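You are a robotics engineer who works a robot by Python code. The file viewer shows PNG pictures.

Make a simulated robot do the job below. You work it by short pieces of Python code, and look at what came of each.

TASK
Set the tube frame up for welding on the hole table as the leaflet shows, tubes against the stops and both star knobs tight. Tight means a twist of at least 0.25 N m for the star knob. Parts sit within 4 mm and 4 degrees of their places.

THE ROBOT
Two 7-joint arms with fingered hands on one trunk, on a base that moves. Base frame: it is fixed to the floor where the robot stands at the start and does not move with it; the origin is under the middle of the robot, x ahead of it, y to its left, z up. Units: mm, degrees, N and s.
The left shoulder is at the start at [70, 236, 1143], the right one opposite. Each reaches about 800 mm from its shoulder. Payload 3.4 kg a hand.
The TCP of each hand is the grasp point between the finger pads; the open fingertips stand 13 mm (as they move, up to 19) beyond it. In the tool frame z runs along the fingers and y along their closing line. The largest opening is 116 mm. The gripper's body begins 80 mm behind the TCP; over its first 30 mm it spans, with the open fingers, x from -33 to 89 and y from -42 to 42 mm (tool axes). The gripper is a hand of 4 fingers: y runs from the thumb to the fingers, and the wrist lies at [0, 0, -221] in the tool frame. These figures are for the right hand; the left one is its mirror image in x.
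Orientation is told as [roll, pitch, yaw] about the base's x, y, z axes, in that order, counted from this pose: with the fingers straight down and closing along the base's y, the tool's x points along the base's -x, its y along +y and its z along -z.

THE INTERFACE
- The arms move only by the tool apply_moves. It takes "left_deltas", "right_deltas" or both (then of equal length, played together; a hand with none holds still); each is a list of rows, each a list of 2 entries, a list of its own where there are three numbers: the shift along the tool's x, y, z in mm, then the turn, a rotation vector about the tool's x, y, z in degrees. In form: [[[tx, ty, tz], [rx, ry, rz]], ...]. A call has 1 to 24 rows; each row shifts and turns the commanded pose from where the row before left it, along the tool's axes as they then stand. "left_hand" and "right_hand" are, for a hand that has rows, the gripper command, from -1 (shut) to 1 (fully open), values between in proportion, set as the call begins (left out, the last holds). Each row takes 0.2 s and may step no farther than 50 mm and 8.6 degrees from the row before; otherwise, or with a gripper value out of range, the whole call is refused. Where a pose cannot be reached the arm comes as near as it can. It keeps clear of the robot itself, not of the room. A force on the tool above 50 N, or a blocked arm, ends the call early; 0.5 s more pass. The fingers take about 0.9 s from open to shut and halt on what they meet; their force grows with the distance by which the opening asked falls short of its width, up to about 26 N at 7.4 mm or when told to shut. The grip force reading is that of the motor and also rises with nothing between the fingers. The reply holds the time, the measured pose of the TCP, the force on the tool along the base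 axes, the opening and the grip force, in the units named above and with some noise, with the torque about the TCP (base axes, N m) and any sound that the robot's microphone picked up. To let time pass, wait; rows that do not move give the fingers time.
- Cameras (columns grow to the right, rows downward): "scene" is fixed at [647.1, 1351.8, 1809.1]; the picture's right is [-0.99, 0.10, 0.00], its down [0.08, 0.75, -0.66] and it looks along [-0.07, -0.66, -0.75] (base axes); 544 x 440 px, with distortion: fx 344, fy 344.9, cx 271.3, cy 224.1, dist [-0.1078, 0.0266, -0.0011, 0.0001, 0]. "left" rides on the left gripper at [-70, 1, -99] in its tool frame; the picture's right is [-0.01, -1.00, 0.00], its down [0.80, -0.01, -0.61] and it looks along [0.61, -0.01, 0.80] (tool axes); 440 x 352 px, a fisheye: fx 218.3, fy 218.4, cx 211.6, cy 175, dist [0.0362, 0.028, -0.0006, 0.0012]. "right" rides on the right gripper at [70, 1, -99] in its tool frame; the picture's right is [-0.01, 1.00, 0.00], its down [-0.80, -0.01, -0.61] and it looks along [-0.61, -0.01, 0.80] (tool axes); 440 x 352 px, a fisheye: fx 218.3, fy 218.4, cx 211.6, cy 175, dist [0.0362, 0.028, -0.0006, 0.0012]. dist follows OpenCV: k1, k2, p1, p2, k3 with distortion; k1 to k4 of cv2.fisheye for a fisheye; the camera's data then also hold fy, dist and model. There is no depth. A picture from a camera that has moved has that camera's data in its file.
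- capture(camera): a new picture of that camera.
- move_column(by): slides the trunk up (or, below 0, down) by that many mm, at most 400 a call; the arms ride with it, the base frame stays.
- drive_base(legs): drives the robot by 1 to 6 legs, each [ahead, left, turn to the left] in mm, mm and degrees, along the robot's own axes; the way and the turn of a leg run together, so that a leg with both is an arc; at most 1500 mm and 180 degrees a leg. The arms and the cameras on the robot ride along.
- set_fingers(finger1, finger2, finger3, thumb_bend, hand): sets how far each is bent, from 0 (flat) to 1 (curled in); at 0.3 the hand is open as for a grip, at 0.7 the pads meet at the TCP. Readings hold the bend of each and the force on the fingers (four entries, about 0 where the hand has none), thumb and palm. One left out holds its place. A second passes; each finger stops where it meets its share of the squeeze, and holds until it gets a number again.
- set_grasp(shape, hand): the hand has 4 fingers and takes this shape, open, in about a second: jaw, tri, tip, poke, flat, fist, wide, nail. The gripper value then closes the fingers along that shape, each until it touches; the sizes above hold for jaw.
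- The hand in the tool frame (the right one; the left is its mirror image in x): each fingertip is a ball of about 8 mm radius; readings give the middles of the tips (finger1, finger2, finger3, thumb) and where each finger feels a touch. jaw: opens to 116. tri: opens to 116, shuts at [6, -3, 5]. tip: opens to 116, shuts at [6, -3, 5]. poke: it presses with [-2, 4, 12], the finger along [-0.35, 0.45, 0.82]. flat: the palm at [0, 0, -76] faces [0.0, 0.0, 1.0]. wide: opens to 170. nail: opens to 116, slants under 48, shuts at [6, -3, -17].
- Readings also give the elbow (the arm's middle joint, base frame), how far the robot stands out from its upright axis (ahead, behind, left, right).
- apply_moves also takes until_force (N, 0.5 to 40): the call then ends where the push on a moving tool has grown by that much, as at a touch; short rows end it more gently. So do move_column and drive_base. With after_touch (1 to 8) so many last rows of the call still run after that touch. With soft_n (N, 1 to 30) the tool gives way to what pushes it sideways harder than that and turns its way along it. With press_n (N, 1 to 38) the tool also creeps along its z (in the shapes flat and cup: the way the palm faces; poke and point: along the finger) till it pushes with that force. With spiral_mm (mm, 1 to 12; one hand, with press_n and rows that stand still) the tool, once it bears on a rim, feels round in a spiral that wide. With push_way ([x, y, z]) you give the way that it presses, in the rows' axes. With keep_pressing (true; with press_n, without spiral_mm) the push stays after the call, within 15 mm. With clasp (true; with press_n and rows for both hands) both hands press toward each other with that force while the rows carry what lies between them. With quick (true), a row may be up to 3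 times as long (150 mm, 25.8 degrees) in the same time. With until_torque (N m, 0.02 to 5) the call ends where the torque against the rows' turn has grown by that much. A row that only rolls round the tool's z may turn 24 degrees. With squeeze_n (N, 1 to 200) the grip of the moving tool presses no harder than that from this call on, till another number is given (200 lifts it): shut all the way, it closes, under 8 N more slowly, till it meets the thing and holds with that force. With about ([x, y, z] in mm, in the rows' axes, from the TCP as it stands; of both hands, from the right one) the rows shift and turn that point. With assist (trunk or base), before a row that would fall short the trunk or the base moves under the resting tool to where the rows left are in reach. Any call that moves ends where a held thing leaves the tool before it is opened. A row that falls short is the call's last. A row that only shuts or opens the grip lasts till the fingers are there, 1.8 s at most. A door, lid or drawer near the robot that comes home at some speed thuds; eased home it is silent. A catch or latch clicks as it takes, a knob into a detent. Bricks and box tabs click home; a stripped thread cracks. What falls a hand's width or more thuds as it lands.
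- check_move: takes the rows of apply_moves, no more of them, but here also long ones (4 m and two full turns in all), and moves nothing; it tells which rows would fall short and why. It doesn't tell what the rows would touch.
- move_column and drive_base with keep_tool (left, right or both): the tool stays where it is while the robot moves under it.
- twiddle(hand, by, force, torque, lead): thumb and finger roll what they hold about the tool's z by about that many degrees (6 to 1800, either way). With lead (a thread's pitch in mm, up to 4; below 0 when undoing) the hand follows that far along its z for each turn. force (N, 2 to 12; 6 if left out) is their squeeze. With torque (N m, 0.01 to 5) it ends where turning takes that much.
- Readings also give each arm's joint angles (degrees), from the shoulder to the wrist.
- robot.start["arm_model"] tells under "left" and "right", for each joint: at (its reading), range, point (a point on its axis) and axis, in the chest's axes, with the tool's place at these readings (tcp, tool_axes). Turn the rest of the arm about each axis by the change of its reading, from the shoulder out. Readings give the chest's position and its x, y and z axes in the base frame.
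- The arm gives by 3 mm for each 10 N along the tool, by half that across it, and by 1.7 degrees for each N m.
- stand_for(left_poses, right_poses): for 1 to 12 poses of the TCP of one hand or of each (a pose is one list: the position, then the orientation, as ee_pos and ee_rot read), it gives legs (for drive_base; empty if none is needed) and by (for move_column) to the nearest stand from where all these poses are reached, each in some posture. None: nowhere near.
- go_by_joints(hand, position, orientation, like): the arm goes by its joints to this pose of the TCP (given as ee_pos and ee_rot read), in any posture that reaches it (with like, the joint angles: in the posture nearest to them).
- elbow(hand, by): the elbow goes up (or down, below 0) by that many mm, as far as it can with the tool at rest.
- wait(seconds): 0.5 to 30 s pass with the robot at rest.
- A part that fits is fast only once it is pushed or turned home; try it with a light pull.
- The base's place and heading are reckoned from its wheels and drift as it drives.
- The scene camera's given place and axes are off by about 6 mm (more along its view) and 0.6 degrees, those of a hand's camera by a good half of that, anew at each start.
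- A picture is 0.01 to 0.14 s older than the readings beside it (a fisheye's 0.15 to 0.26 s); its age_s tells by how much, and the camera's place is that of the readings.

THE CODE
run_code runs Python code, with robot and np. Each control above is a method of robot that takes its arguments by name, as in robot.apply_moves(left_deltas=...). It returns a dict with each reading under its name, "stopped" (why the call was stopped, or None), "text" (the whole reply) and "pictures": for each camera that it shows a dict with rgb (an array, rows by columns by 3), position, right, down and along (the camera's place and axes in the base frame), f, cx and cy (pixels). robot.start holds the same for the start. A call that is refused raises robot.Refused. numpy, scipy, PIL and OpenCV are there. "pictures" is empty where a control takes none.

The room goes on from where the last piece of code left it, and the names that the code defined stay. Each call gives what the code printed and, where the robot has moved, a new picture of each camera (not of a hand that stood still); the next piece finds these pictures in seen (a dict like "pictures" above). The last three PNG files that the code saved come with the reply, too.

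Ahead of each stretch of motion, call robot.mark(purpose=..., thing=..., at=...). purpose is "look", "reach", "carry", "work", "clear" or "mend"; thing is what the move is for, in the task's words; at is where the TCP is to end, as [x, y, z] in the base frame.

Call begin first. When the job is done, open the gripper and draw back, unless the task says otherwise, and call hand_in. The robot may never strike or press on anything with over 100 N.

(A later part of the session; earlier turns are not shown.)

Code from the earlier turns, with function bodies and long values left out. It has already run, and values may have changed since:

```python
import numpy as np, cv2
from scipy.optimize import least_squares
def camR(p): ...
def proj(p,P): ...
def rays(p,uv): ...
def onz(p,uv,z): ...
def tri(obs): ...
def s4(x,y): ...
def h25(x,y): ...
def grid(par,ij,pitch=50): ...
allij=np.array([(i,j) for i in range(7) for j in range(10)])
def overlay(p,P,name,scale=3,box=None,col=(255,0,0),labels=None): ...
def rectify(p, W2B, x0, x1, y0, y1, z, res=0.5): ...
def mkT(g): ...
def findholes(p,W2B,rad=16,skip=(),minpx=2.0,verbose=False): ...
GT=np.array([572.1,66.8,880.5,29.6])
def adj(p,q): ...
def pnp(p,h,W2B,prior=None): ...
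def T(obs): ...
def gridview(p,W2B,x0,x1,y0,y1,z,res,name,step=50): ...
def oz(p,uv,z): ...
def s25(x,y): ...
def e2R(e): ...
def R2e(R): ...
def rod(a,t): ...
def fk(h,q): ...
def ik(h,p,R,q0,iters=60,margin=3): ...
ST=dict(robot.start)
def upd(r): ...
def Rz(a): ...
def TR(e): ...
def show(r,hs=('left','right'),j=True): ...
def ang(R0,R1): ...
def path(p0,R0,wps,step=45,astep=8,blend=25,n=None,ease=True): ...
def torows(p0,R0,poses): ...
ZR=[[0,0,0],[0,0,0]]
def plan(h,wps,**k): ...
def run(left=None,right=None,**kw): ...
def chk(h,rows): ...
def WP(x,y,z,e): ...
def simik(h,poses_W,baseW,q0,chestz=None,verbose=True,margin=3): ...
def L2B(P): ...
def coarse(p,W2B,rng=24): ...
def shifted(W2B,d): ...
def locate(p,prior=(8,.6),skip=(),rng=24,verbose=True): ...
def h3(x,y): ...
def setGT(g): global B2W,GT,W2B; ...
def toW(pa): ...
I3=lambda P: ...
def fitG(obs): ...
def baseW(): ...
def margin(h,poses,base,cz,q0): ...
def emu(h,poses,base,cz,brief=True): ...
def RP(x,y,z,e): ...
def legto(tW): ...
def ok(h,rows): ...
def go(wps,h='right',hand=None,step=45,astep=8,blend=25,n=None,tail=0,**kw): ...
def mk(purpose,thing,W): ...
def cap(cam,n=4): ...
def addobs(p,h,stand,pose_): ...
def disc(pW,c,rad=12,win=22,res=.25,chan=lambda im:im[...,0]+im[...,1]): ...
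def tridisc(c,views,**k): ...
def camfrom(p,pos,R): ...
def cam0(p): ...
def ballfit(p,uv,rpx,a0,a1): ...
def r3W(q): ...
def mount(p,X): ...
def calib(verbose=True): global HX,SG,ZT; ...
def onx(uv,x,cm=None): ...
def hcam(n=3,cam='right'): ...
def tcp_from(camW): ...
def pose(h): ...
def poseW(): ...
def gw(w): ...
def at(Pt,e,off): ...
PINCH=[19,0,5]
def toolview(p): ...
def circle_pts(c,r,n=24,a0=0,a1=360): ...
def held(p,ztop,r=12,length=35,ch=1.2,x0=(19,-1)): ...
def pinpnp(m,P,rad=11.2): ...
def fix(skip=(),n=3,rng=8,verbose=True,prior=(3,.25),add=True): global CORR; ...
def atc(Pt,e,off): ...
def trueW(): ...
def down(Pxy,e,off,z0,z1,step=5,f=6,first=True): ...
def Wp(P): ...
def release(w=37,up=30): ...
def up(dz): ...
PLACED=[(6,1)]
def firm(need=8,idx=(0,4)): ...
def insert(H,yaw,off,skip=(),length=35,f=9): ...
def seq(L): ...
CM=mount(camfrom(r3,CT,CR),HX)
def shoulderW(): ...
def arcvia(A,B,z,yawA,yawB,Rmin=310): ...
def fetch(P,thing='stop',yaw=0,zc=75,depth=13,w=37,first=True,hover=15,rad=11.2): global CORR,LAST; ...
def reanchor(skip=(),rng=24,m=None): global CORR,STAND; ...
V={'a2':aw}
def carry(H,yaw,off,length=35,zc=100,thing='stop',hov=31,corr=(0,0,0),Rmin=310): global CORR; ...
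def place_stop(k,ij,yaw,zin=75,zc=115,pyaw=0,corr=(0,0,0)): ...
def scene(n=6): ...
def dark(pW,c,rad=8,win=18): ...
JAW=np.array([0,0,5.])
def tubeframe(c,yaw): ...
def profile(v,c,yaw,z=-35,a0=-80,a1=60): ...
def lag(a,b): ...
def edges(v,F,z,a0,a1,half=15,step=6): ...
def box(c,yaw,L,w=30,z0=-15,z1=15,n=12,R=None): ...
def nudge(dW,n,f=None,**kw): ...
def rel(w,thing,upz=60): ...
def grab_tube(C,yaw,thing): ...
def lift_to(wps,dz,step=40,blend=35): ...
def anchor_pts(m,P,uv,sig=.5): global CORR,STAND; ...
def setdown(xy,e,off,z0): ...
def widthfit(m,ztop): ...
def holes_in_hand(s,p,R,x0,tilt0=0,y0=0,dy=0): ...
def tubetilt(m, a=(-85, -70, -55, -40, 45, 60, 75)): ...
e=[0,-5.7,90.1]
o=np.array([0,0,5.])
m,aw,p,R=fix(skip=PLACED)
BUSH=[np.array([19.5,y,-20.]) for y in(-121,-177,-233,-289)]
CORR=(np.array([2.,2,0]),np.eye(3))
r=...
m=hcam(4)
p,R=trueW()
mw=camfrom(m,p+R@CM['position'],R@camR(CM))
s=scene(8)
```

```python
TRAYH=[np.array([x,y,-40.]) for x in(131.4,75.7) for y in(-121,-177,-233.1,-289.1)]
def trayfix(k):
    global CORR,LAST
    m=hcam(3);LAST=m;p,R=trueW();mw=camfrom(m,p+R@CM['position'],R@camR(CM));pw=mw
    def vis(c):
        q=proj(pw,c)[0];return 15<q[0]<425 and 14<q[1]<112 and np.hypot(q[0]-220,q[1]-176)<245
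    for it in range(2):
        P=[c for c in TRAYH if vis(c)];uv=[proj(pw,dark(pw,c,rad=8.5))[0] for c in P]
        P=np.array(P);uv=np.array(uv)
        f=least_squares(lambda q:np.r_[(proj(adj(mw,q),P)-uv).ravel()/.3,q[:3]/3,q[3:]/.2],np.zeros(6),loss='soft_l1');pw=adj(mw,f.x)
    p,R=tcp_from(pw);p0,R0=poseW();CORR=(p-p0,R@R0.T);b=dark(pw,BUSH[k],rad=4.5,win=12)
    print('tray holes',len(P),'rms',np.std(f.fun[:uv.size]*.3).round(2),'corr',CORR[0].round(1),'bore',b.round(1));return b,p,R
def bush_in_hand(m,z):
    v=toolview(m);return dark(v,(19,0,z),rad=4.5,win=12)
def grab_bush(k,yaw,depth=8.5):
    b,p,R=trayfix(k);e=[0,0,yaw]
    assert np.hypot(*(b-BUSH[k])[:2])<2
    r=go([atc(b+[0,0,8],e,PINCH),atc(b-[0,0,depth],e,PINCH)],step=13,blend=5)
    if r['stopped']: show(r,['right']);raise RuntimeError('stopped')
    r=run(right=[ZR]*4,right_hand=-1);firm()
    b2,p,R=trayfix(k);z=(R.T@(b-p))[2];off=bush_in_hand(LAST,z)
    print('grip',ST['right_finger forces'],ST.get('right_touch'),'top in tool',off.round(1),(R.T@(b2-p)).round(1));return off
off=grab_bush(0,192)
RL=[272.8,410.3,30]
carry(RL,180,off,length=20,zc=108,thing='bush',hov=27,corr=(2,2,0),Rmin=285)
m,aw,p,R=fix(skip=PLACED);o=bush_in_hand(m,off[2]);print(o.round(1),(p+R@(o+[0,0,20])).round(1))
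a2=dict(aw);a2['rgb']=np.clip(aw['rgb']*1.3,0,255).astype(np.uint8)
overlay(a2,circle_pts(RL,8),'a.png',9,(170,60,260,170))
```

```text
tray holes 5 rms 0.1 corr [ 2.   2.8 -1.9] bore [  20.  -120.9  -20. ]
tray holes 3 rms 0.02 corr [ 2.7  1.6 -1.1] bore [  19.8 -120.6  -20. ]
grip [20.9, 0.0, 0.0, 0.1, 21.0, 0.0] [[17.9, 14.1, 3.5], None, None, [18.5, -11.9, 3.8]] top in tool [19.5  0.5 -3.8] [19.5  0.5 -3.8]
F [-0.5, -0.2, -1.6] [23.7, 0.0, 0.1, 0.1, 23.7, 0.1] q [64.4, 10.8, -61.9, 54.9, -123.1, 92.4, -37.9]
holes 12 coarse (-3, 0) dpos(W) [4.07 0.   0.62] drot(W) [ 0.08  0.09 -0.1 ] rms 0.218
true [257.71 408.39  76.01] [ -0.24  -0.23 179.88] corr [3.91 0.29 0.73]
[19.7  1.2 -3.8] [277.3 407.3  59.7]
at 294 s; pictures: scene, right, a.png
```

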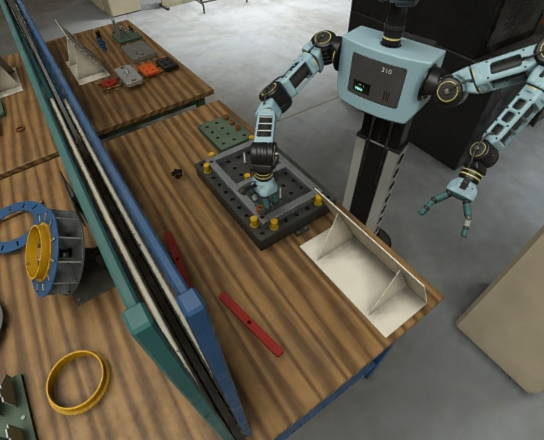

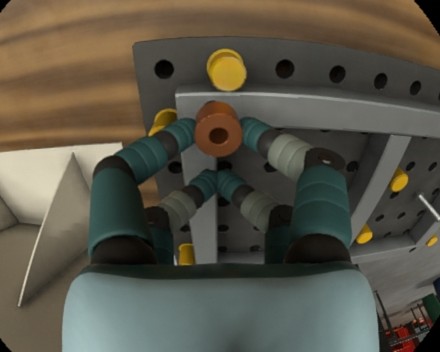

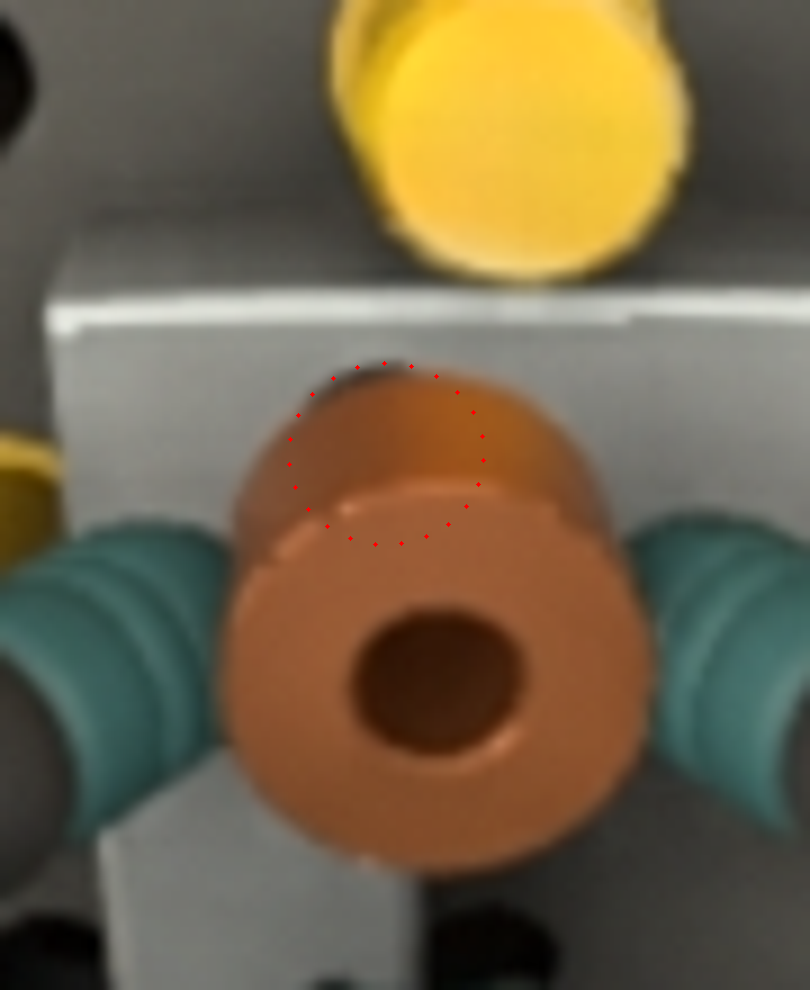

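```python
def put_bush(H,off,yaw=180,pre=True):
    e=[0,0,yaw]
    if pre:
        m,aw,p,R=fix(skip=PLACED,add=False,verbose=False);o=bush_in_hand(m,off[2])+[0,0,20];d=p+R@o-H;print('first',d.round(1))
        if np.hypot(*d[:2])>2: go([atc([H[0],H[1],H[2]+18],e,o)],step=10)
    m,aw,p,R=fix(skip=PLACED,add=False);o=bush_in_hand(m,off[2])+[0,0,20];d=p+R@o-H;print('then',d.round(1),o.round(1))
    r=down(H,e,o,H[2]+d[2]-2,H[2]-3,step=4,f=8);print(r['stopped'],(Rz(-GT[3])@ST['right_force']).round(1))
    m,aw,p,R=fix(skip=PLACED,add=False,verbose=False);top=p+R@bush_in_hand(m,off[2]);print('top now',top.round(1))
    overlay(aw,np.vstack([circle_pts(H,12.5),circle_pts(np.array(H)+[0,0,20],4.5,12)]),'a.png',8,(170,70,260,170));return top
top=put_bush(RL,off)
```

```text
first [ 4.5 -3.  29.7]
holes 13 coarse (-2, -1) dpos(W) [3.3  0.71 0.29] drot(W) [ 0.12  0.2  -0.08] rms 0.322
true [252.91 411.15  63.78] [1.5000e-01 1.6000e-01 1.7988e+02] corr [2.91 1.03 0.54]
then [-0.1 -0.3 17.7] [19.7  1.1 16.2]
None [2.1 0.5 6.1]
top now [272.  410.6  48.9]
at 296 s; pictures: scene, right, a.png
```

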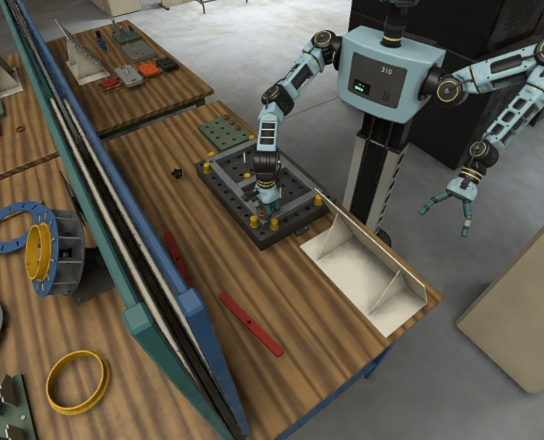

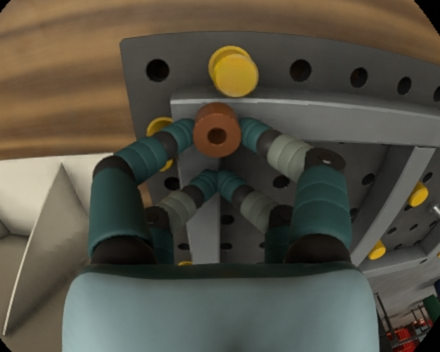

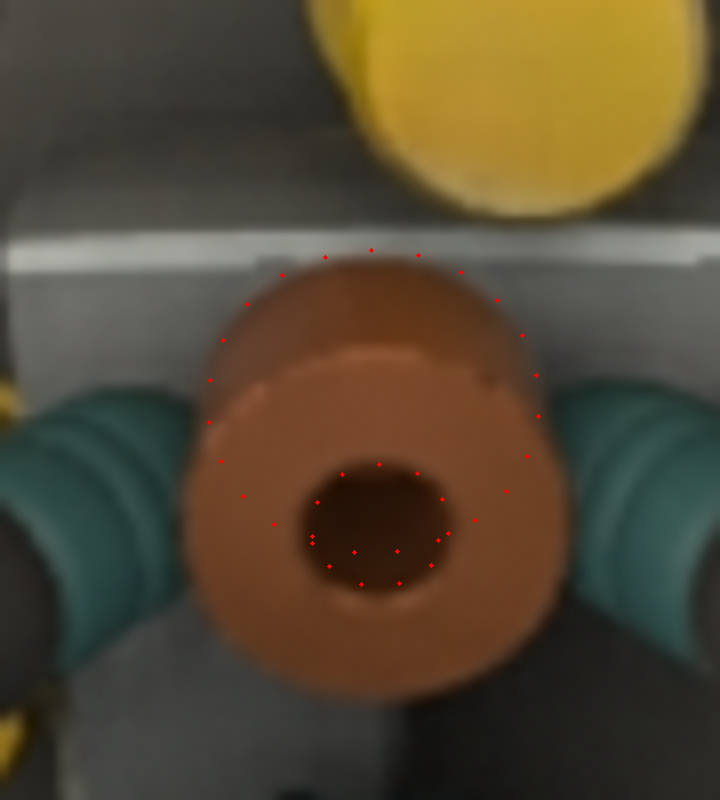

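```python
RR_=dark(V['C0'],(272.8,40,30));print(RR_.round(1))
def to_bush(k,yaw=180,zc=92):
    global CORR
    rel(37,'bush',45);T_=BUSH[k]+[-19,0,-3];mk('reach','bush',T_)
    p,R=poseW();CORR=(np.array([2.3,2.2,-1]),np.eye(3));e=[0,0,yaw]
    wps=[up(zc-p[2])]+arcvia(p,T_,zc,180,yaw,285)+[atc(BUSH[k]+[0,0,75],e,PINCH),atc(BUSH[k]+[0,0,24],e,PINCH)]
    r=go(wps,blend=35)
    if r['stopped']: show(r,['right']);raise RuntimeError('stopped')
to_bush(1);off=grab_bush(1,180)
RR=[RR_[0],RR_[1],30]
carry(RR,180,off,length=20,zc=98,thing='bush',hov=22,corr=(3,1.5,0),Rmin=285)
top=put_bush(RR,off)
```

```text
[272.8  40.2  30. ]
tray holes 4 rms 0.06 corr [ 3.7  1.8 -2.2] bore [  19.8 -177.   -20. ]
tray holes 4 rms 0.04 corr [ 2.3  2.3 -1.8] bore [  19.7 -177.8  -20. ]
grip [22.1, 0.1, 0.0, 0.0, 23.7, 0.1] [[19.6, 14.0, 4.7], None, None, [17.9, -11.7, 3.5]] top in tool [21.2  0.3 -5. ] [21.3  0.2 -5. ]
F [0.3, -0.3, -1.5] [26.1, 0.0, 0.0, 0.0, 25.9, 0.1] q [41.2, 63.1, -43.8, 80.1, -109.5, 87.4, -66.0]
first [ 1.  -0.2 23.4]
holes 14 coarse (0, -3) dpos(W) [2.2  1.92 1.05] drot(W) [-0.02  0.21 -0.06] rms 0.274
true [252.79  41.42  68.56] [-1.5000e-01 -4.8000e-01  1.7986e+02] corr [1.81 1.97 1.31]
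then [ 1.  -0.2 23.4] [21.2  1.4 15. ]
stopped in row 8 (right hand): the force on the tool changed by as much as was asked; the commanded pose now lies on the row's line, as far along as the tool got [ 0.9 -0.1  1.6]
top now [272.1  39.8  49.3]
at 313 s; pictures: scene, right, a.png
```

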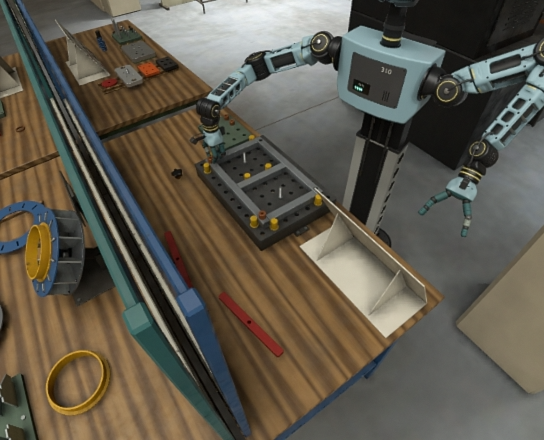

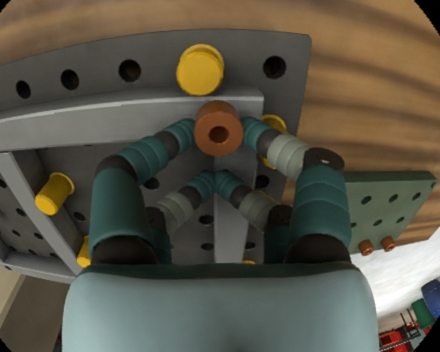

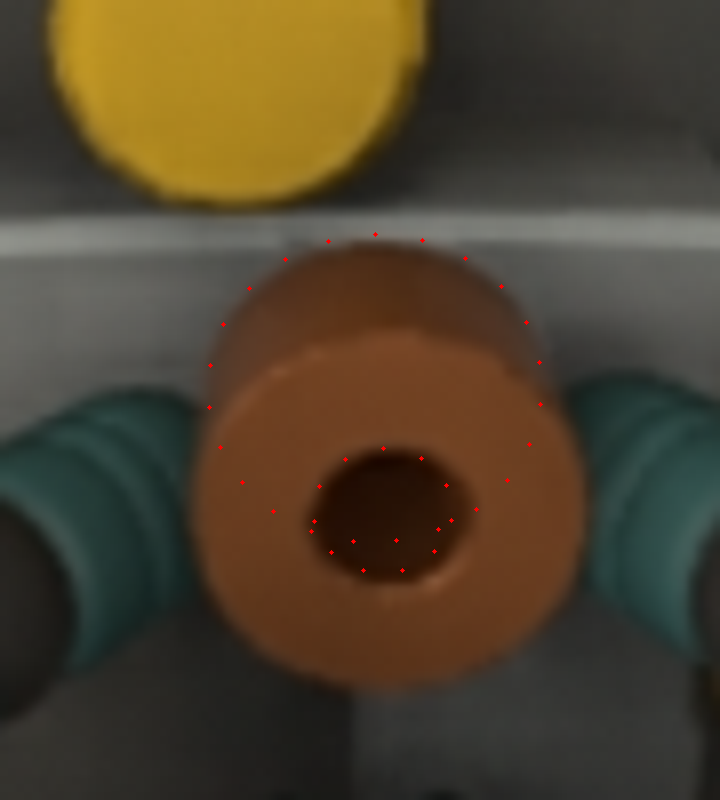

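```python
to_bush(2);off=grab_bush(2,180)
FL=np.array([29.3,408.5,30])
carry(FL+[-11,0,0],180,off,length=20,zc=108,thing='bush',hov=34,corr=(2.5,2,0),Rmin=275)
m,aw,p,R=fix(skip=PLACED);FLm=dark(aw,FL);print(FLm.round(1))
overlay(aw,circle_pts(FLm,8),'a.png',3)
```

```text
tray holes 4 rms 0.08 corr [2.2 0.8 0.5] bore [  19.7 -233.   -20. ]
tray holes 4 rms 0.03 corr [ 3.   3.1 -1.6] bore [  19.7 -232.3  -20. ]
grip [23.1, 0.1, 0.0, 0.1, 22.9, 0.1] [[18.3, 13.3, 4.2], None, None, [18.2, -13.1, 2.8]] top in tool [20.4 -0.2 -4.2] [20.5 -0.2 -4.2]
Traceback (most recent call last):
  File "code91", line 4, in <module>
    carry(FL+[-11,0,0],180,off,length=20,zc=108,thing='bush',hov=34,corr=(2.5,2,0),Rmin=275)
    ~~~~~^^^^^^^^^^^^^^^^^^^^^^^^^^^^^^^^^^^^^^^^^^^^^^^^^^^^^^^^^^^^^^^^^^^^^^^^^^^^^^^^^^^
  File "code45", line 11, in carry
    else: ok('right',torows(p,R,[(p1,R)]+path(p1,R,wps,step=80,astep=16,blend=35)))
          ~~^^^^^^^^^^^^^^^^^^^^^^^^^^^^^^^^^^^^^^^^^^^^^^^^^^^^^^^^^^^^^^^^^^^^^^^
  File "code18", line 7, in ok
    t=chk(h,rows)
  File "code8", line 62, in chk
    out=robot.check_move(**{h+'_deltas':rows});return out['text']
Refused: the rows must be a list of 1 to 24 entries
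at 321 s; pictures: scene, right
```

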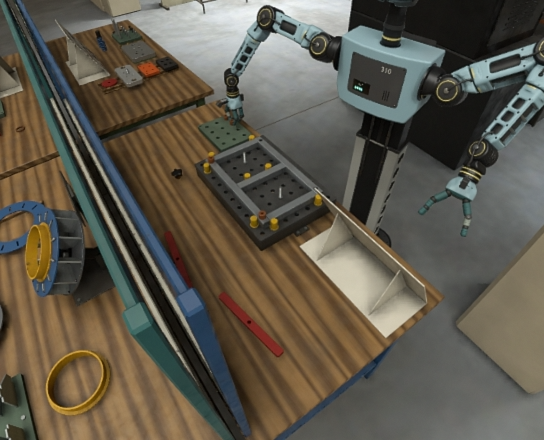

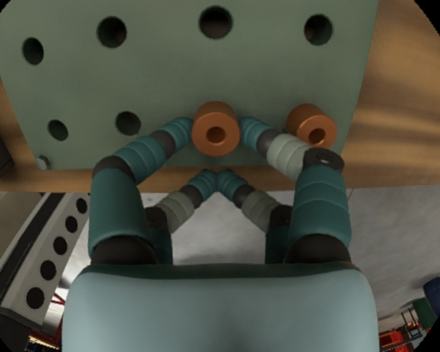

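```python
print(R2e(poseW()[1]))
_arc=arcvia
def arcvia(A,B,z,yawA,yawB,Rmin=310):
    yawA=yawB+((yawA-yawB+180)%360-180);return _arc(A,B,z,yawA,yawB,Rmin)
carry(FL+[-11,0,0],180,off,length=20,zc=108,thing='bush',hov=34,corr=(2.5,2,0),Rmin=275)
m,aw,p,R=fix(skip=PLACED);FLm=dark(aw,FL);print(FLm.round(1))
overlay(aw,circle_pts(FLm,8),'a.png',3)
```

```text
[ 2.17174363e-01  4.60963550e-02 -1.79914094e+02]
F [-0.2, -0.6, -0.2] [24.6, 0.1, 0.0, 0.0, 24.4, 0.0] q [58.5, 26.1, -80.7, 117.7, -117.6, 97.7, 12.5]
holes 4 coarse (-5, -2) dpos(W) [ 3.    2.75 -0.78] drot(W) [-0.16 -0.11  0.04] rms 0.24
true [5.0000e-02 4.1071e+02 8.1170e+01] [-3.0000e-02  2.0000e-01  1.7978e+02] corr [ 3.2   2.39 -0.92]
[ 29.  409.1  30. ]
at 327 s; pictures: scene, right, a.png
```

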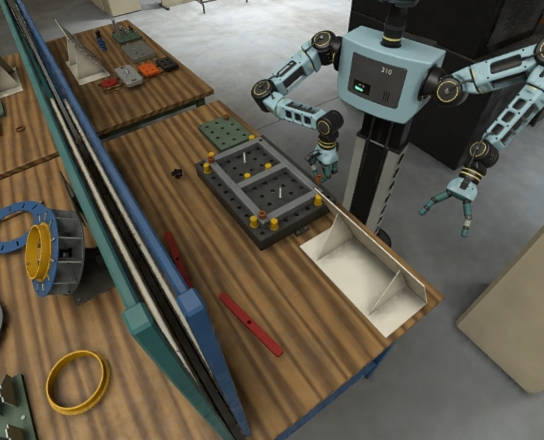

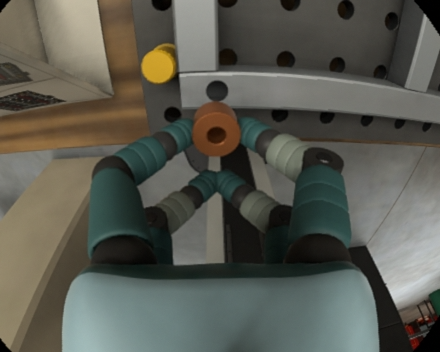

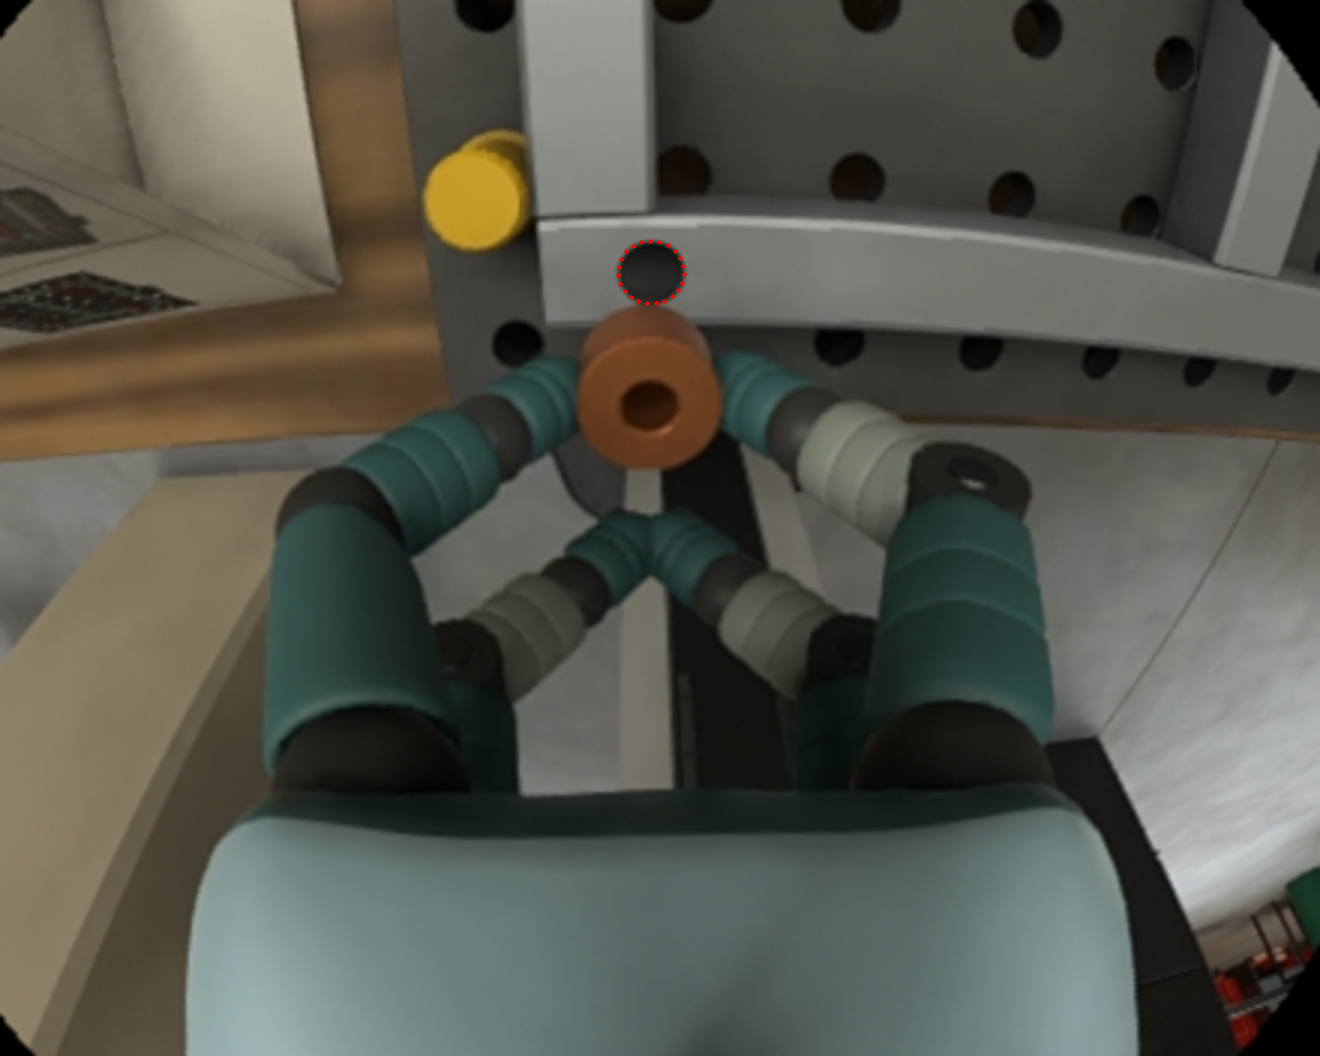

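```python
BOXES=[([257.5,13,0],[288,437,30]),([14,12,0],[44.5,436,30]),([44,12,0],[258,42.5,30]),([44,212,0],[258,242.5,30]),([44,407.5,0],[258,438,30])]
def hidden(cpos):
    out=[]
    for i,j in allij:
        P=circle_pts([50*i,50*j,0],9.2,9);hit=False
        for lo,hi in BOXES:
            d=cpos-P;d[np.abs(d)<1e-6]=1e-6
            t0=(np.array(lo)-P)/d;t1=(np.array(hi)-P)/d
            tn=np.minimum(t0,t1).max(1);tf=np.maximum(t0,t1).min(1)
            if ((tn<tf)&(tf>0)).any(): hit=True;break
        if hit: out.append((i,j))
    return out
TOPS=[np.array([50.*i,50.*j,35]) for i,j in PLACED]
def fix(skip=(),n=3,rng=8,verbose=True,prior=(2,.2),add=False,extra=()):
    global CORR
    m=hcam(n);p,R=trueW();mw=camfrom(m,p+R@CM['position'],R@camR(CM));pw=mw
    sk=list(PLACED)+hidden(mw['position'])
    for it,lim in enumerate((6,2.5,1.2)):
        h=findholes(pw,I3,skip=sk);h={k:v for k,v in h.items() if np.hypot(*v[1])<lim and 14.8<v[2]<18.5}
        P=[[50.*k[0],50.*k[1],0] for k in h];uv=[v[0] for v in h.values()];sg=[.2]*len(P)
        for c,kind in extra:
            u=disc(pw,np.array(c,float),rad=11.3) if kind=='pin' else dark(pw,c,rad=kind,win=kind+10)
            if np.hypot(*(u-c)[:2])<lim+.8:P.append(list(c));uv.append(proj(pw,u)[0]);sg.append(.35)
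        if not P: print('no landmarks');break
        P=np.array(P);uv=np.array(uv);sg=np.array(sg)[:,None]
        f=least_squares(lambda q:np.r_[((proj(adj(mw,q),P)-uv)/sg).ravel(),q[:3]/prior[0],q[3:]/prior[1]],np.zeros(6),loss='soft_l1');pw=adj(mw,f.x)
    p,R=tcp_from(pw);p0,R0=poseW();CORR=(p-p0,R@R0.T)
    if verbose and len(P):print('marks',len(h),len(P)-len(h),'rms',np.std(f.fun[:uv.size]*.2).round(2),'true',p.round(1),R2e(R).round(2),'corr',CORR[0].round(1))
    return m,pw,p,R
m,aw,p,R=fix();FLm=dark(aw,FL);pinL=disc(aw,np.array([50,450,35.]),rad=11.3);print(FLm.round(2),pinL.round(2))
def put_bush(H,off,yaw=180,extra=()):
    e=[0,0,yaw]
    m,aw,p,R=fix(verbose=False,extra=extra);o=bush_in_hand(m,off[2])+[0,0,20];d=p+R@o-H;print('first',d.round(1))
    if np.hypot(*d[:2])>2: go([atc([H[0],H[1],H[2]+18],e,o)],step=10)
    m,aw,p,R=fix(extra=extra);o=bush_in_hand(m,off[2])+[0,0,20];d=p+R@o-H;print('then',d.round(1),o.round(1))
    r=down(H,e,o,H[2]+d[2]-2,H[2]-3,step=4,f=8);print(r['stopped'],(Rz(-GT[3])@ST['right_force']).round(1))
    m,aw,p,R=fix(extra=extra);top=p+R@bush_in_hand(m,off[2]);print('top now',top.round(1))
    overlay(aw,np.vstack([circle_pts(H,12.5),circle_pts(np.array(H)+[0,0,20],4.5,12)]),'a.png',8,(170,70,260,170));return top
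top=put_bush(FLm,off,extra=[(pinL,'pin')])
```

```text
marks 1 0 rms 0.0 true [1.000e-01 4.107e+02 8.110e+01] [-3.0000e-02  2.0000e-01  1.7978e+02] corr [ 3.3  2.4 -1. ]
[ 29.16 409.05  30.  ] [ 49.88 450.05  35.  ]
first [-8.8  1.6 35.3]
marks 1 1 rms 0.03 true [  9.9 407.4  64.2] [ 2.0000e-02  2.2000e-01 -1.7999e+02] corr [ 1.8  1.7 -1. ]
then [ 1.  -1.7 18.5] [20.2  0.  15.8]
None [ 0.6 -0.7  3.5]
marks 1 1 rms 0.03 true [  8.5 408.5  44.8] [   0.      0.18 -179.94] corr [ 2.3  1.8 -0.4]
top now [ 29.  409.2  49. ]
at 331 s; pictures: scene, right, a.png
```

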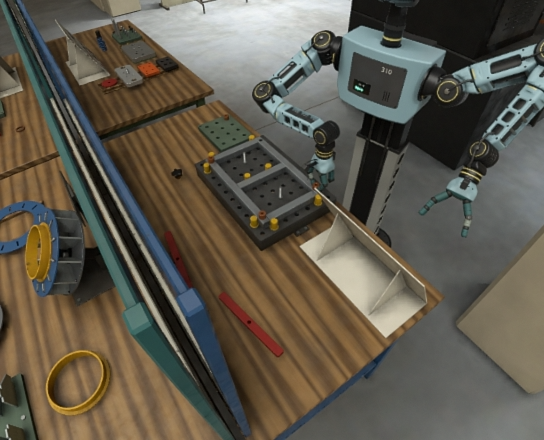

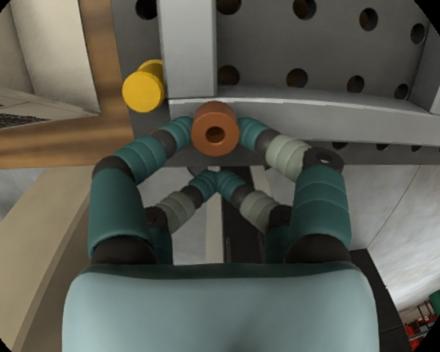

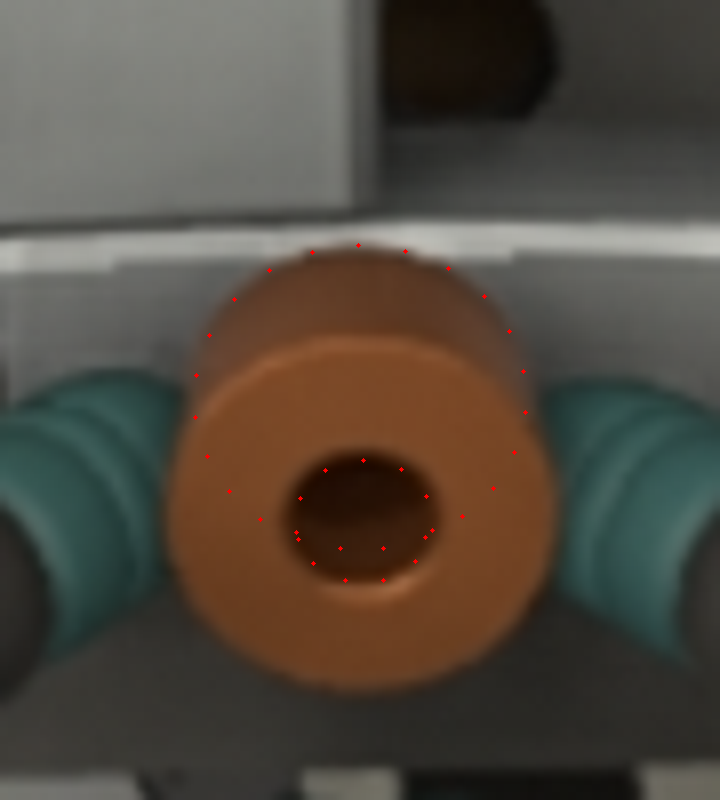

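```python
to_bush(3);off=grab_bush(3,180)
FR=np.array([29.3,39.1,30])
carry(FR+[-10,0,0],180,off,length=20,zc=88,thing='bush',hov=34,corr=(2.5,2.5,0),Rmin=240)
pinR=np.array([50,0,35.])
m,aw,p,R=fix(extra=[(pinR,'pin')]);FRm=dark(aw,FR);pinR=disc(aw,pinR,rad=11.3);print(FRm.round(2),pinR.round(2))
print(hidden(aw['position']),{k:(v[1].round(1),round(v[2],1)) for k,v in findholes(aw,I3,skip=PLACED).items()})
overlay(aw,circle_pts(FRm,8),'a.png',3)
```

```text
tray holes 3 rms 0.07 corr [ 1.7  1.2 -3.5] bore [  19.9 -289.1  -20. ]
tray holes 3 rms 0.02 corr [ 1.3  1.7 -2.8] bore [  19.2 -291.   -20. ]
grip [22.5, 0.1, 0.0, 0.1, 24.0, 0.0] [[18.9, 13.0, 2.5], None, None, [18.1, -11.3, 4.2]] top in tool [19.   1.1 -4.2] [19.   1.1 -4.2]
F [-0.1, 0.0, -1.4] [23.3, 0.0, 0.0, 0.0, 23.2, 0.1] q [39.7, 115.4, -75.3, 141.2, -103.4, 54.8, -42.0]
marks 1 1 rms 0.03 true [-0.8 39.7 78.4] [-1.0000e-02 -3.0000e-02  1.7971e+02] corr [ 2.8  1.  -0.3]
[29.97 39.19 30.  ] [5.011e+01 3.000e-02 3.500e+01]
[(np.int64(0), np.int64(0)), (np.int64(0), np.int64(1)), (np.int64(0), np.int64(2)), (np.int64(0), np.int64(3)), (np.int64(0), np.int64(4)), (np.int64(0), np.int64(5)), (np.int64(0), np.int64(6)), (np.int64(0), np.int64(7)), (np.int64(0), np.int64(8)), (np.int64(0), np.int64(9)), (np.int64(1), np.int64(0)), (np.int64(1), np.int64(1)), (np.int64(1), np.int64(2)), (np.int64(1), np.int64(3)), (np.int64(1), np.int64(4)), (np.int64(1), np.int64(5)), (np.int64(1), np.int64(6)), (np.int64(1), np.int64(7)), (np.int64(1), np.int64(8)), (np.int64(1), np.int64(9)), (np.int64(2), np.int64(0)), (np.int64(2), np.int64(1)), (np.int64(2), np.int64(5)), (np.int64(2), np.int64(8)), (np.int64(2), np.int64(9)), (np.int64(3), np.int64(0)), (np.int64(3), np.int64(1)), (np.int64(3), np.int64(5)), (np.int64(3), np.int64(8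)), (np.int64(3), np.int64(9)), (np.int64(4), np.int64(0)), (np.int64(4), np.int64(1)), (np.int64(4), np.int64(5)), (np.int64(4), np.int64(8)), (np.int64(4), np.int64(9)), (np.int64(5), np.int64(0)), (np.int64(5), np.int64(1)), (np.int64(5), np.int64(2)), (np.int64(5), np.int64(3)), (np.int64(5), np.int64(4)), (np.int64(5), np.int64(5)), (np.int64(5), np.int64(6)), (np.int64(5), np.int64(7)), (np.int64(5), np.int64(8)), (np.int64(5), np.int64(9)), (np.int64(6), np.int64(0)), (np.int64(6), np.int64(1)), (np.int64(6), np.int64(2)), (np.int64(6), np.int64(3)), (np.int64(6), np.int64(4)), (np.int64(6), np.int64(5)), (np.int64(6), np.int64(6)), (np.int64(6), np.int64(7)), (np.int64(6), np.int64(8)), (np.int64(6), np.int64(9))] {(0, 0): (array([0.9, 0.3]), np.float64(15.4)), (1, 1): (array([0.9, 0.3]), np.float64(15.4)), (1, 2): (array([0.8, 0.1]), np.float64(15.5)), (1, 3): (array([0.9, 0.2]), np.float64(15.4)), (2, 3): (array([-0., -0.]), np.float64(16.1))}
at 346 s; pictures: scene, right, a.png
```

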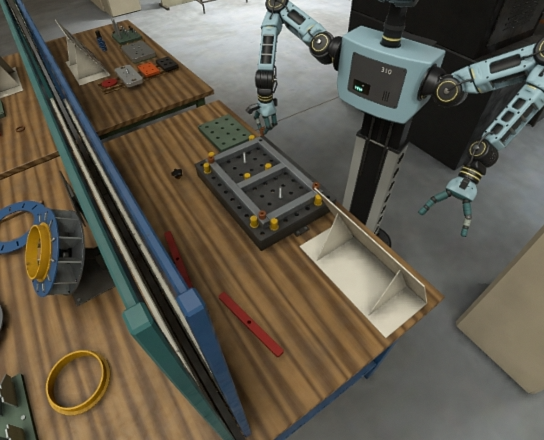

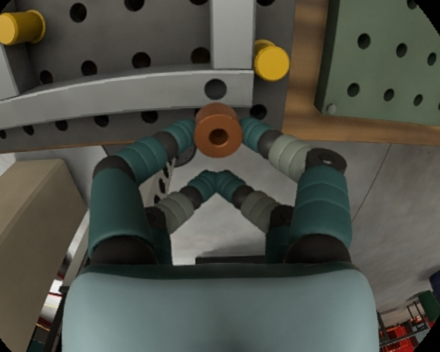

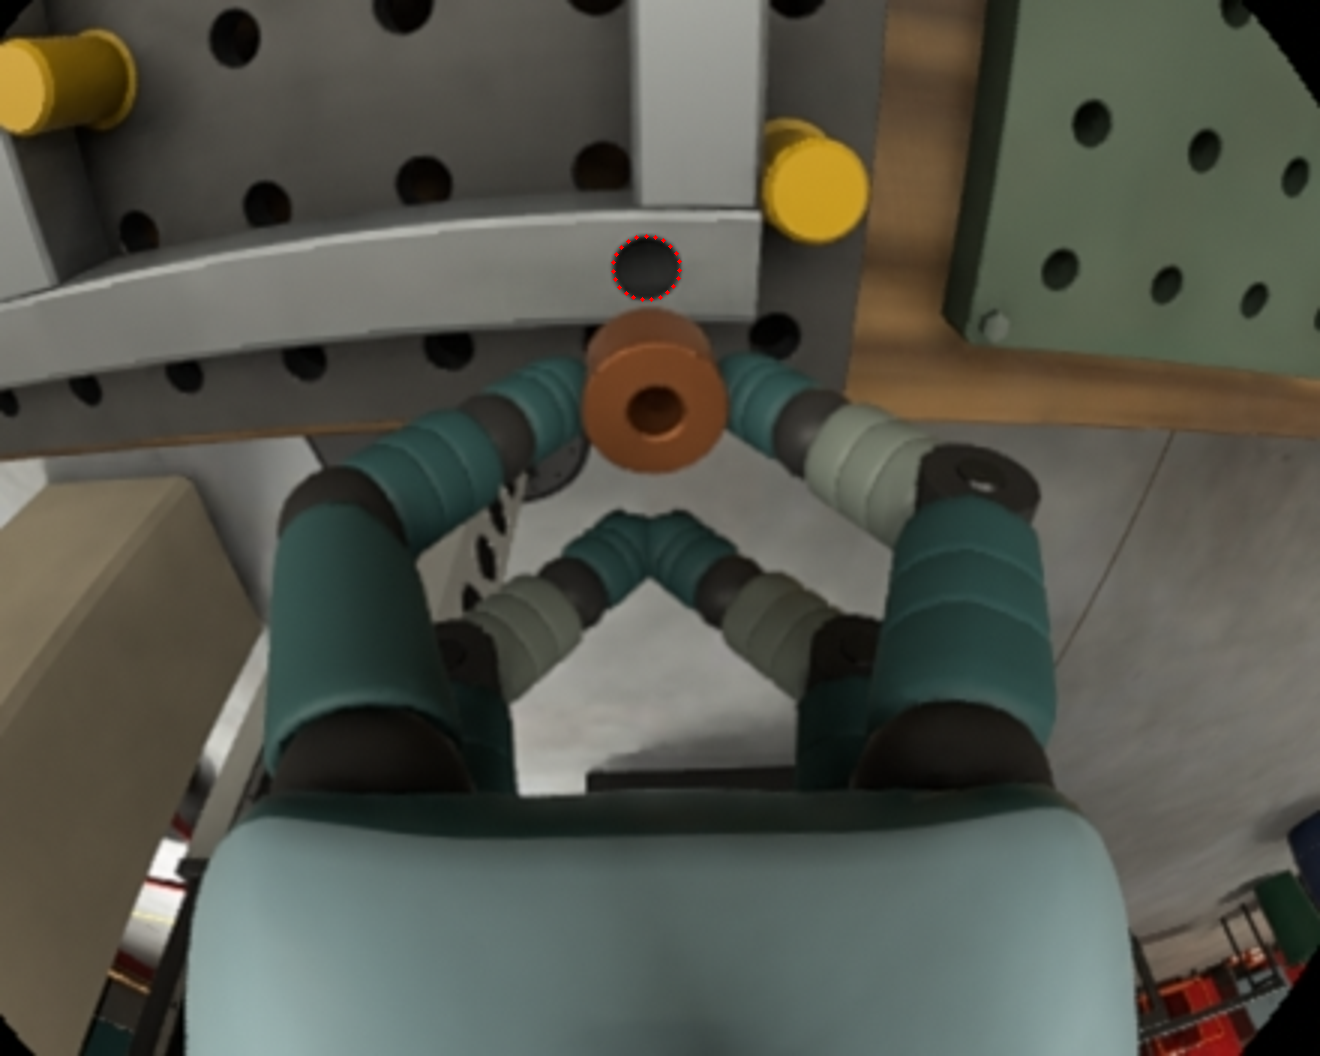

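```python
top=put_bush(FRm,off,extra=[(pinR,'pin')])
```

```text
first [-11.5  -0.6  32.6]
marks 2 1 rms 0.06 true [10.7 41.3 65. ] [-0.0000e+00  9.0000e-02  1.7971e+02] corr [ 2.5  3.3 -0.4]
then [-0.   1.  19.2] [19.2  1.  15.8]
None [1.5 0.8 2.2]
marks 1 1 rms 0.01 true [10.3 39.5 45. ] [ 8.0000e-02  1.5000e-01 -1.7972e+02] corr [2.8 0.9 0. ]
top now [29.5 38.5 49.3]
at 349 s; pictures: scene, right, a.png
```

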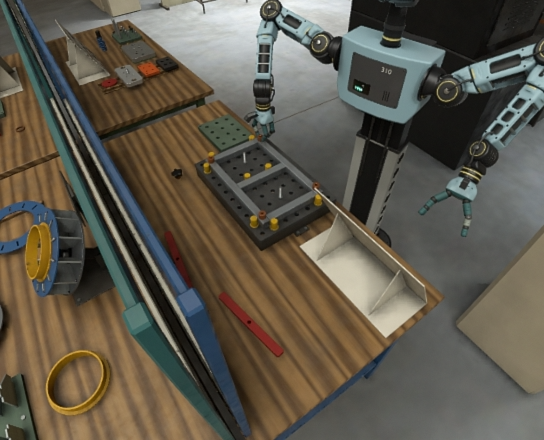

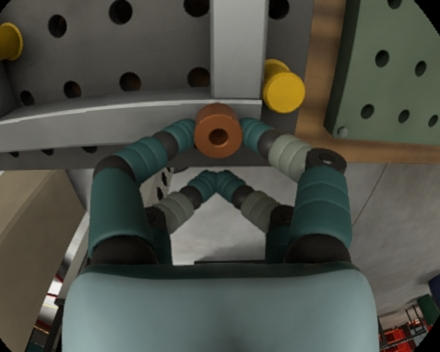

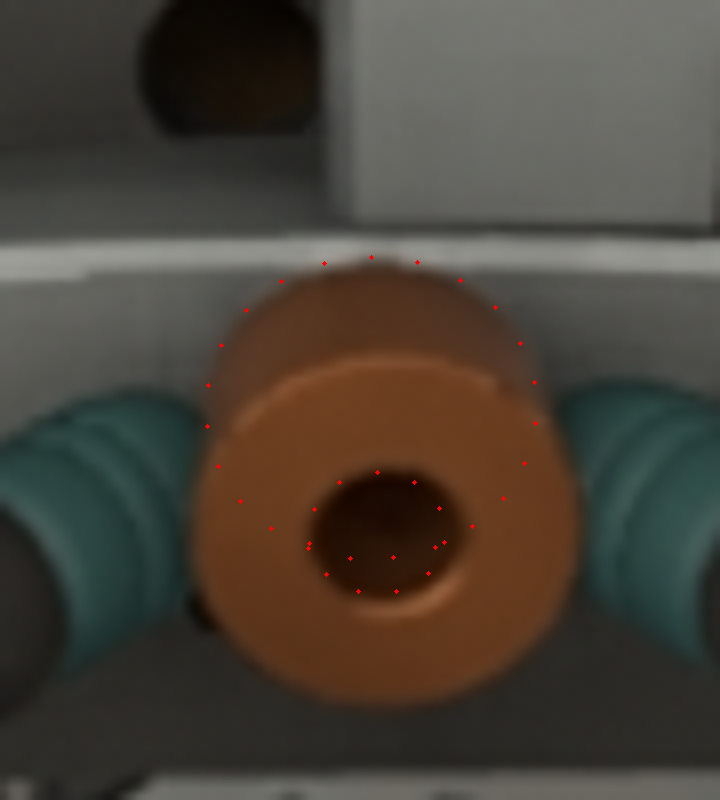

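```python
S2=np.array([582.2,339.0,-50.5]);YS2=81.6;S1=np.array([504,677.4,-50.5]);YS1=98.7
print(emu('right',seq([(300,433,100,215),(560,345,60,82),(582,339,-52,82),(582,339,90,82),(400,380,90,150),(504,677,60,99),(504,677,-52,99),(504,677,90,99),(400,560,90,170)]),(-150,490,50),1233))
print(emu('right',seq([(200,150,90,150),(150,100,85,180),(150,100,43,180),(150,100,90,180),(150,350,90,180),(150,350,43,180)]),(-343,260,50),1233))
rel(37,'bush',50)
r=go([up(55)])
mk('reach','strap',S2)
leg=legto((-150,490,50));print(leg)
r=upd(robot.drive_base(legs=[leg]));show(r);print(baseW())
m=hcam(4);overlay(toW(m),np.vstack([np.c_[allij*50.,np.zeros(70)]]),'a.png',3,labels=[f'{i}{j}' for i,j in allij])
```

```text
every row is in reach
every row is in reach
[np.float64(228.0), np.float64(22.5), np.float64(34.8)]
left W [-238.6 1034.8  173.9] rot [  0.1 -44.3  50.6] F [0.9 0.  0. ] T [-0.03  0.03 -0.01] w 115.7 g 0.0 ff [0.0, 0.1, 0.1, 0.0, 0.1, 0.0]
   q [20.2, 133.4, -63.0, 143.8, -14.0, -15.2, -148.4] elbow [-487.  797.  568.]
right W [305.8 439.3  96.7] rot [-1.000e-01 -1.000e-01 -1.437e+02] F [0.3 0.4 0.5] T [-0.01  0.02 -0.03] w 38.1 g 0.0 ff [0.1, 0.0, 0.0, 0.1, 0.1, 0.0]
   q [43.5, 115.7, -73.9, 140.5, -99.1, 58.6, -45.2] elbow [241. 191. 480.]
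[-153.53018004  492.12586842   51.2513352 ]
at 354 s; pictures: scene, right, left, a.png
```

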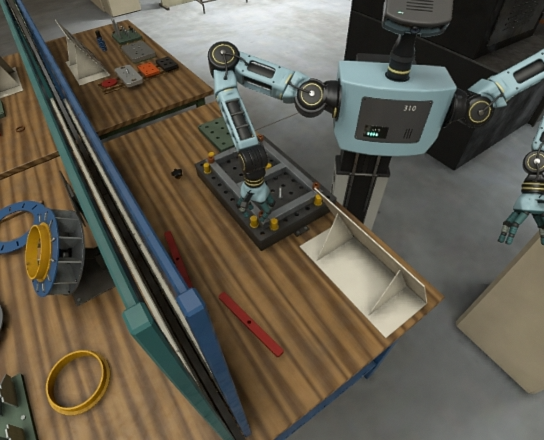

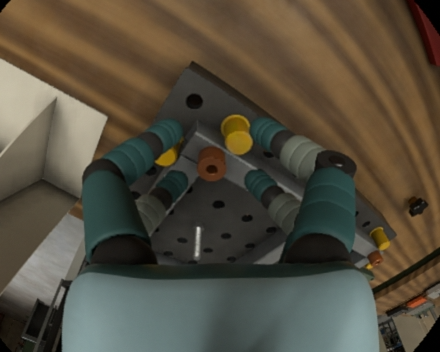

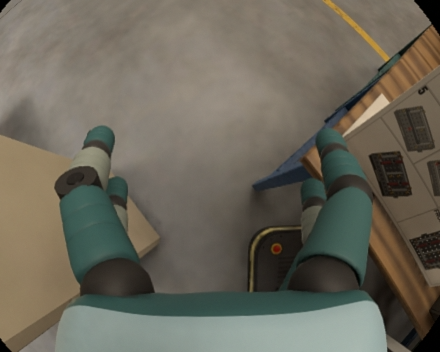

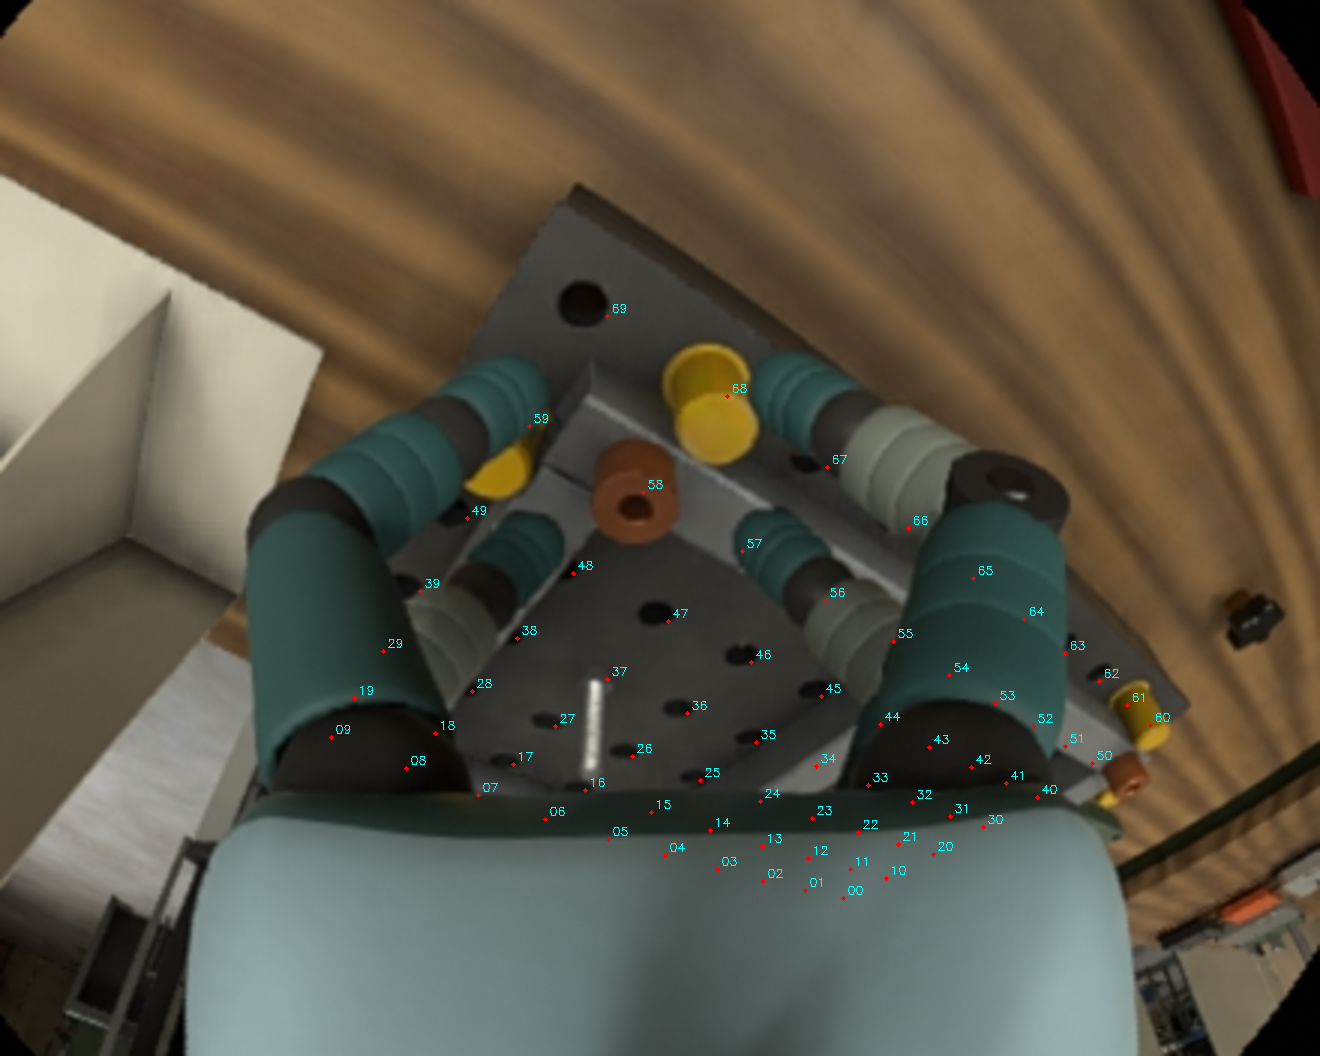

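```python
aw=anchor_pts(m,[[300,450,0],[200,350,0],[200,300,0],[150,300,0],[100,350,0],[100,300,0],[300,400,35],[300,100,0],[197.5,536.4,-62]],[h3(583,304),h3(654,613),h3(741,655),h3(678,708),h3(544,720),h3(623,751),h3(716,431),h3(1099,673),h3(323,351)])
r=go([WP(440,385,100,[0,0,125]),atc(S2+[0,0,120],[0,0,YS2],JAW)],hand=gw(46),blend=40);show(r,['right'])
m=hcam(4);mw=toW(m);print('hole',dark(mw,S2,rad=5.5).round(1));V['overS2']=mw
r=upd(robot.move_column(by=-62));show(r,['right'])
m=hcam(4);mw=toW(m);print('hole',dark(mw,S2,rad=5.5).round(1));V['hovS2']=mw
a2=dict(mw);a2['rgb']=np.clip(mw['rgb']*1.6,0,255).astype(np.uint8)
gridview(a2,I3,520,680,240,620,-50.5,.3,'a.png',step=20)
```

```text
shift [1.78 7.03 0.79] [ 0.   -0.    1.    0.13  0.06 -0.  ] res [-0.1 -0.1  0.4  0.1 -0.1 -0.1 -0.2 -0.2  0.6  0.3  0.3 -0.1  0.1  0.5
 -0.3 -0.1 -1.4 -0.6]
base [-151.9  489.1   50.5]
right W [585.3 339.6  75.5] rot [ 0.2  0.  81.4] F [-0.   0.4 -0.1] T [-0.01 -0.02 -0.02] w 45.9 g 0.1 ff [0.1, 0.0, 0.0, 0.0, 0.0, 0.0]
   q [45.8, 87.1, -65.4, 63.0, -82.6, 71.8, 32.8] elbow [309. 245. 388.]
  > right joints allow a turn about the tool's z of: [140.0, -200.0]
hole [584.6 336.2 -50.5]
right W [584.  339.8  13. ] rot [ 0.1  0.1 81.4] F [-0.6  0.6 -0.3] T [-0.    0.01  0.  ] w 45.9 g 0.1 ff [0.0, 0.1, 0.0, 0.1, 0.0, 0.0]
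   q [48.7, 87.3, -68.6, 63.1, -82.4, 71.5, 32.9] elbow [310. 247. 328.]
hole [581.3 337.3 -50.5]
at 360 s; pictures: scene, right, left, a.png
```

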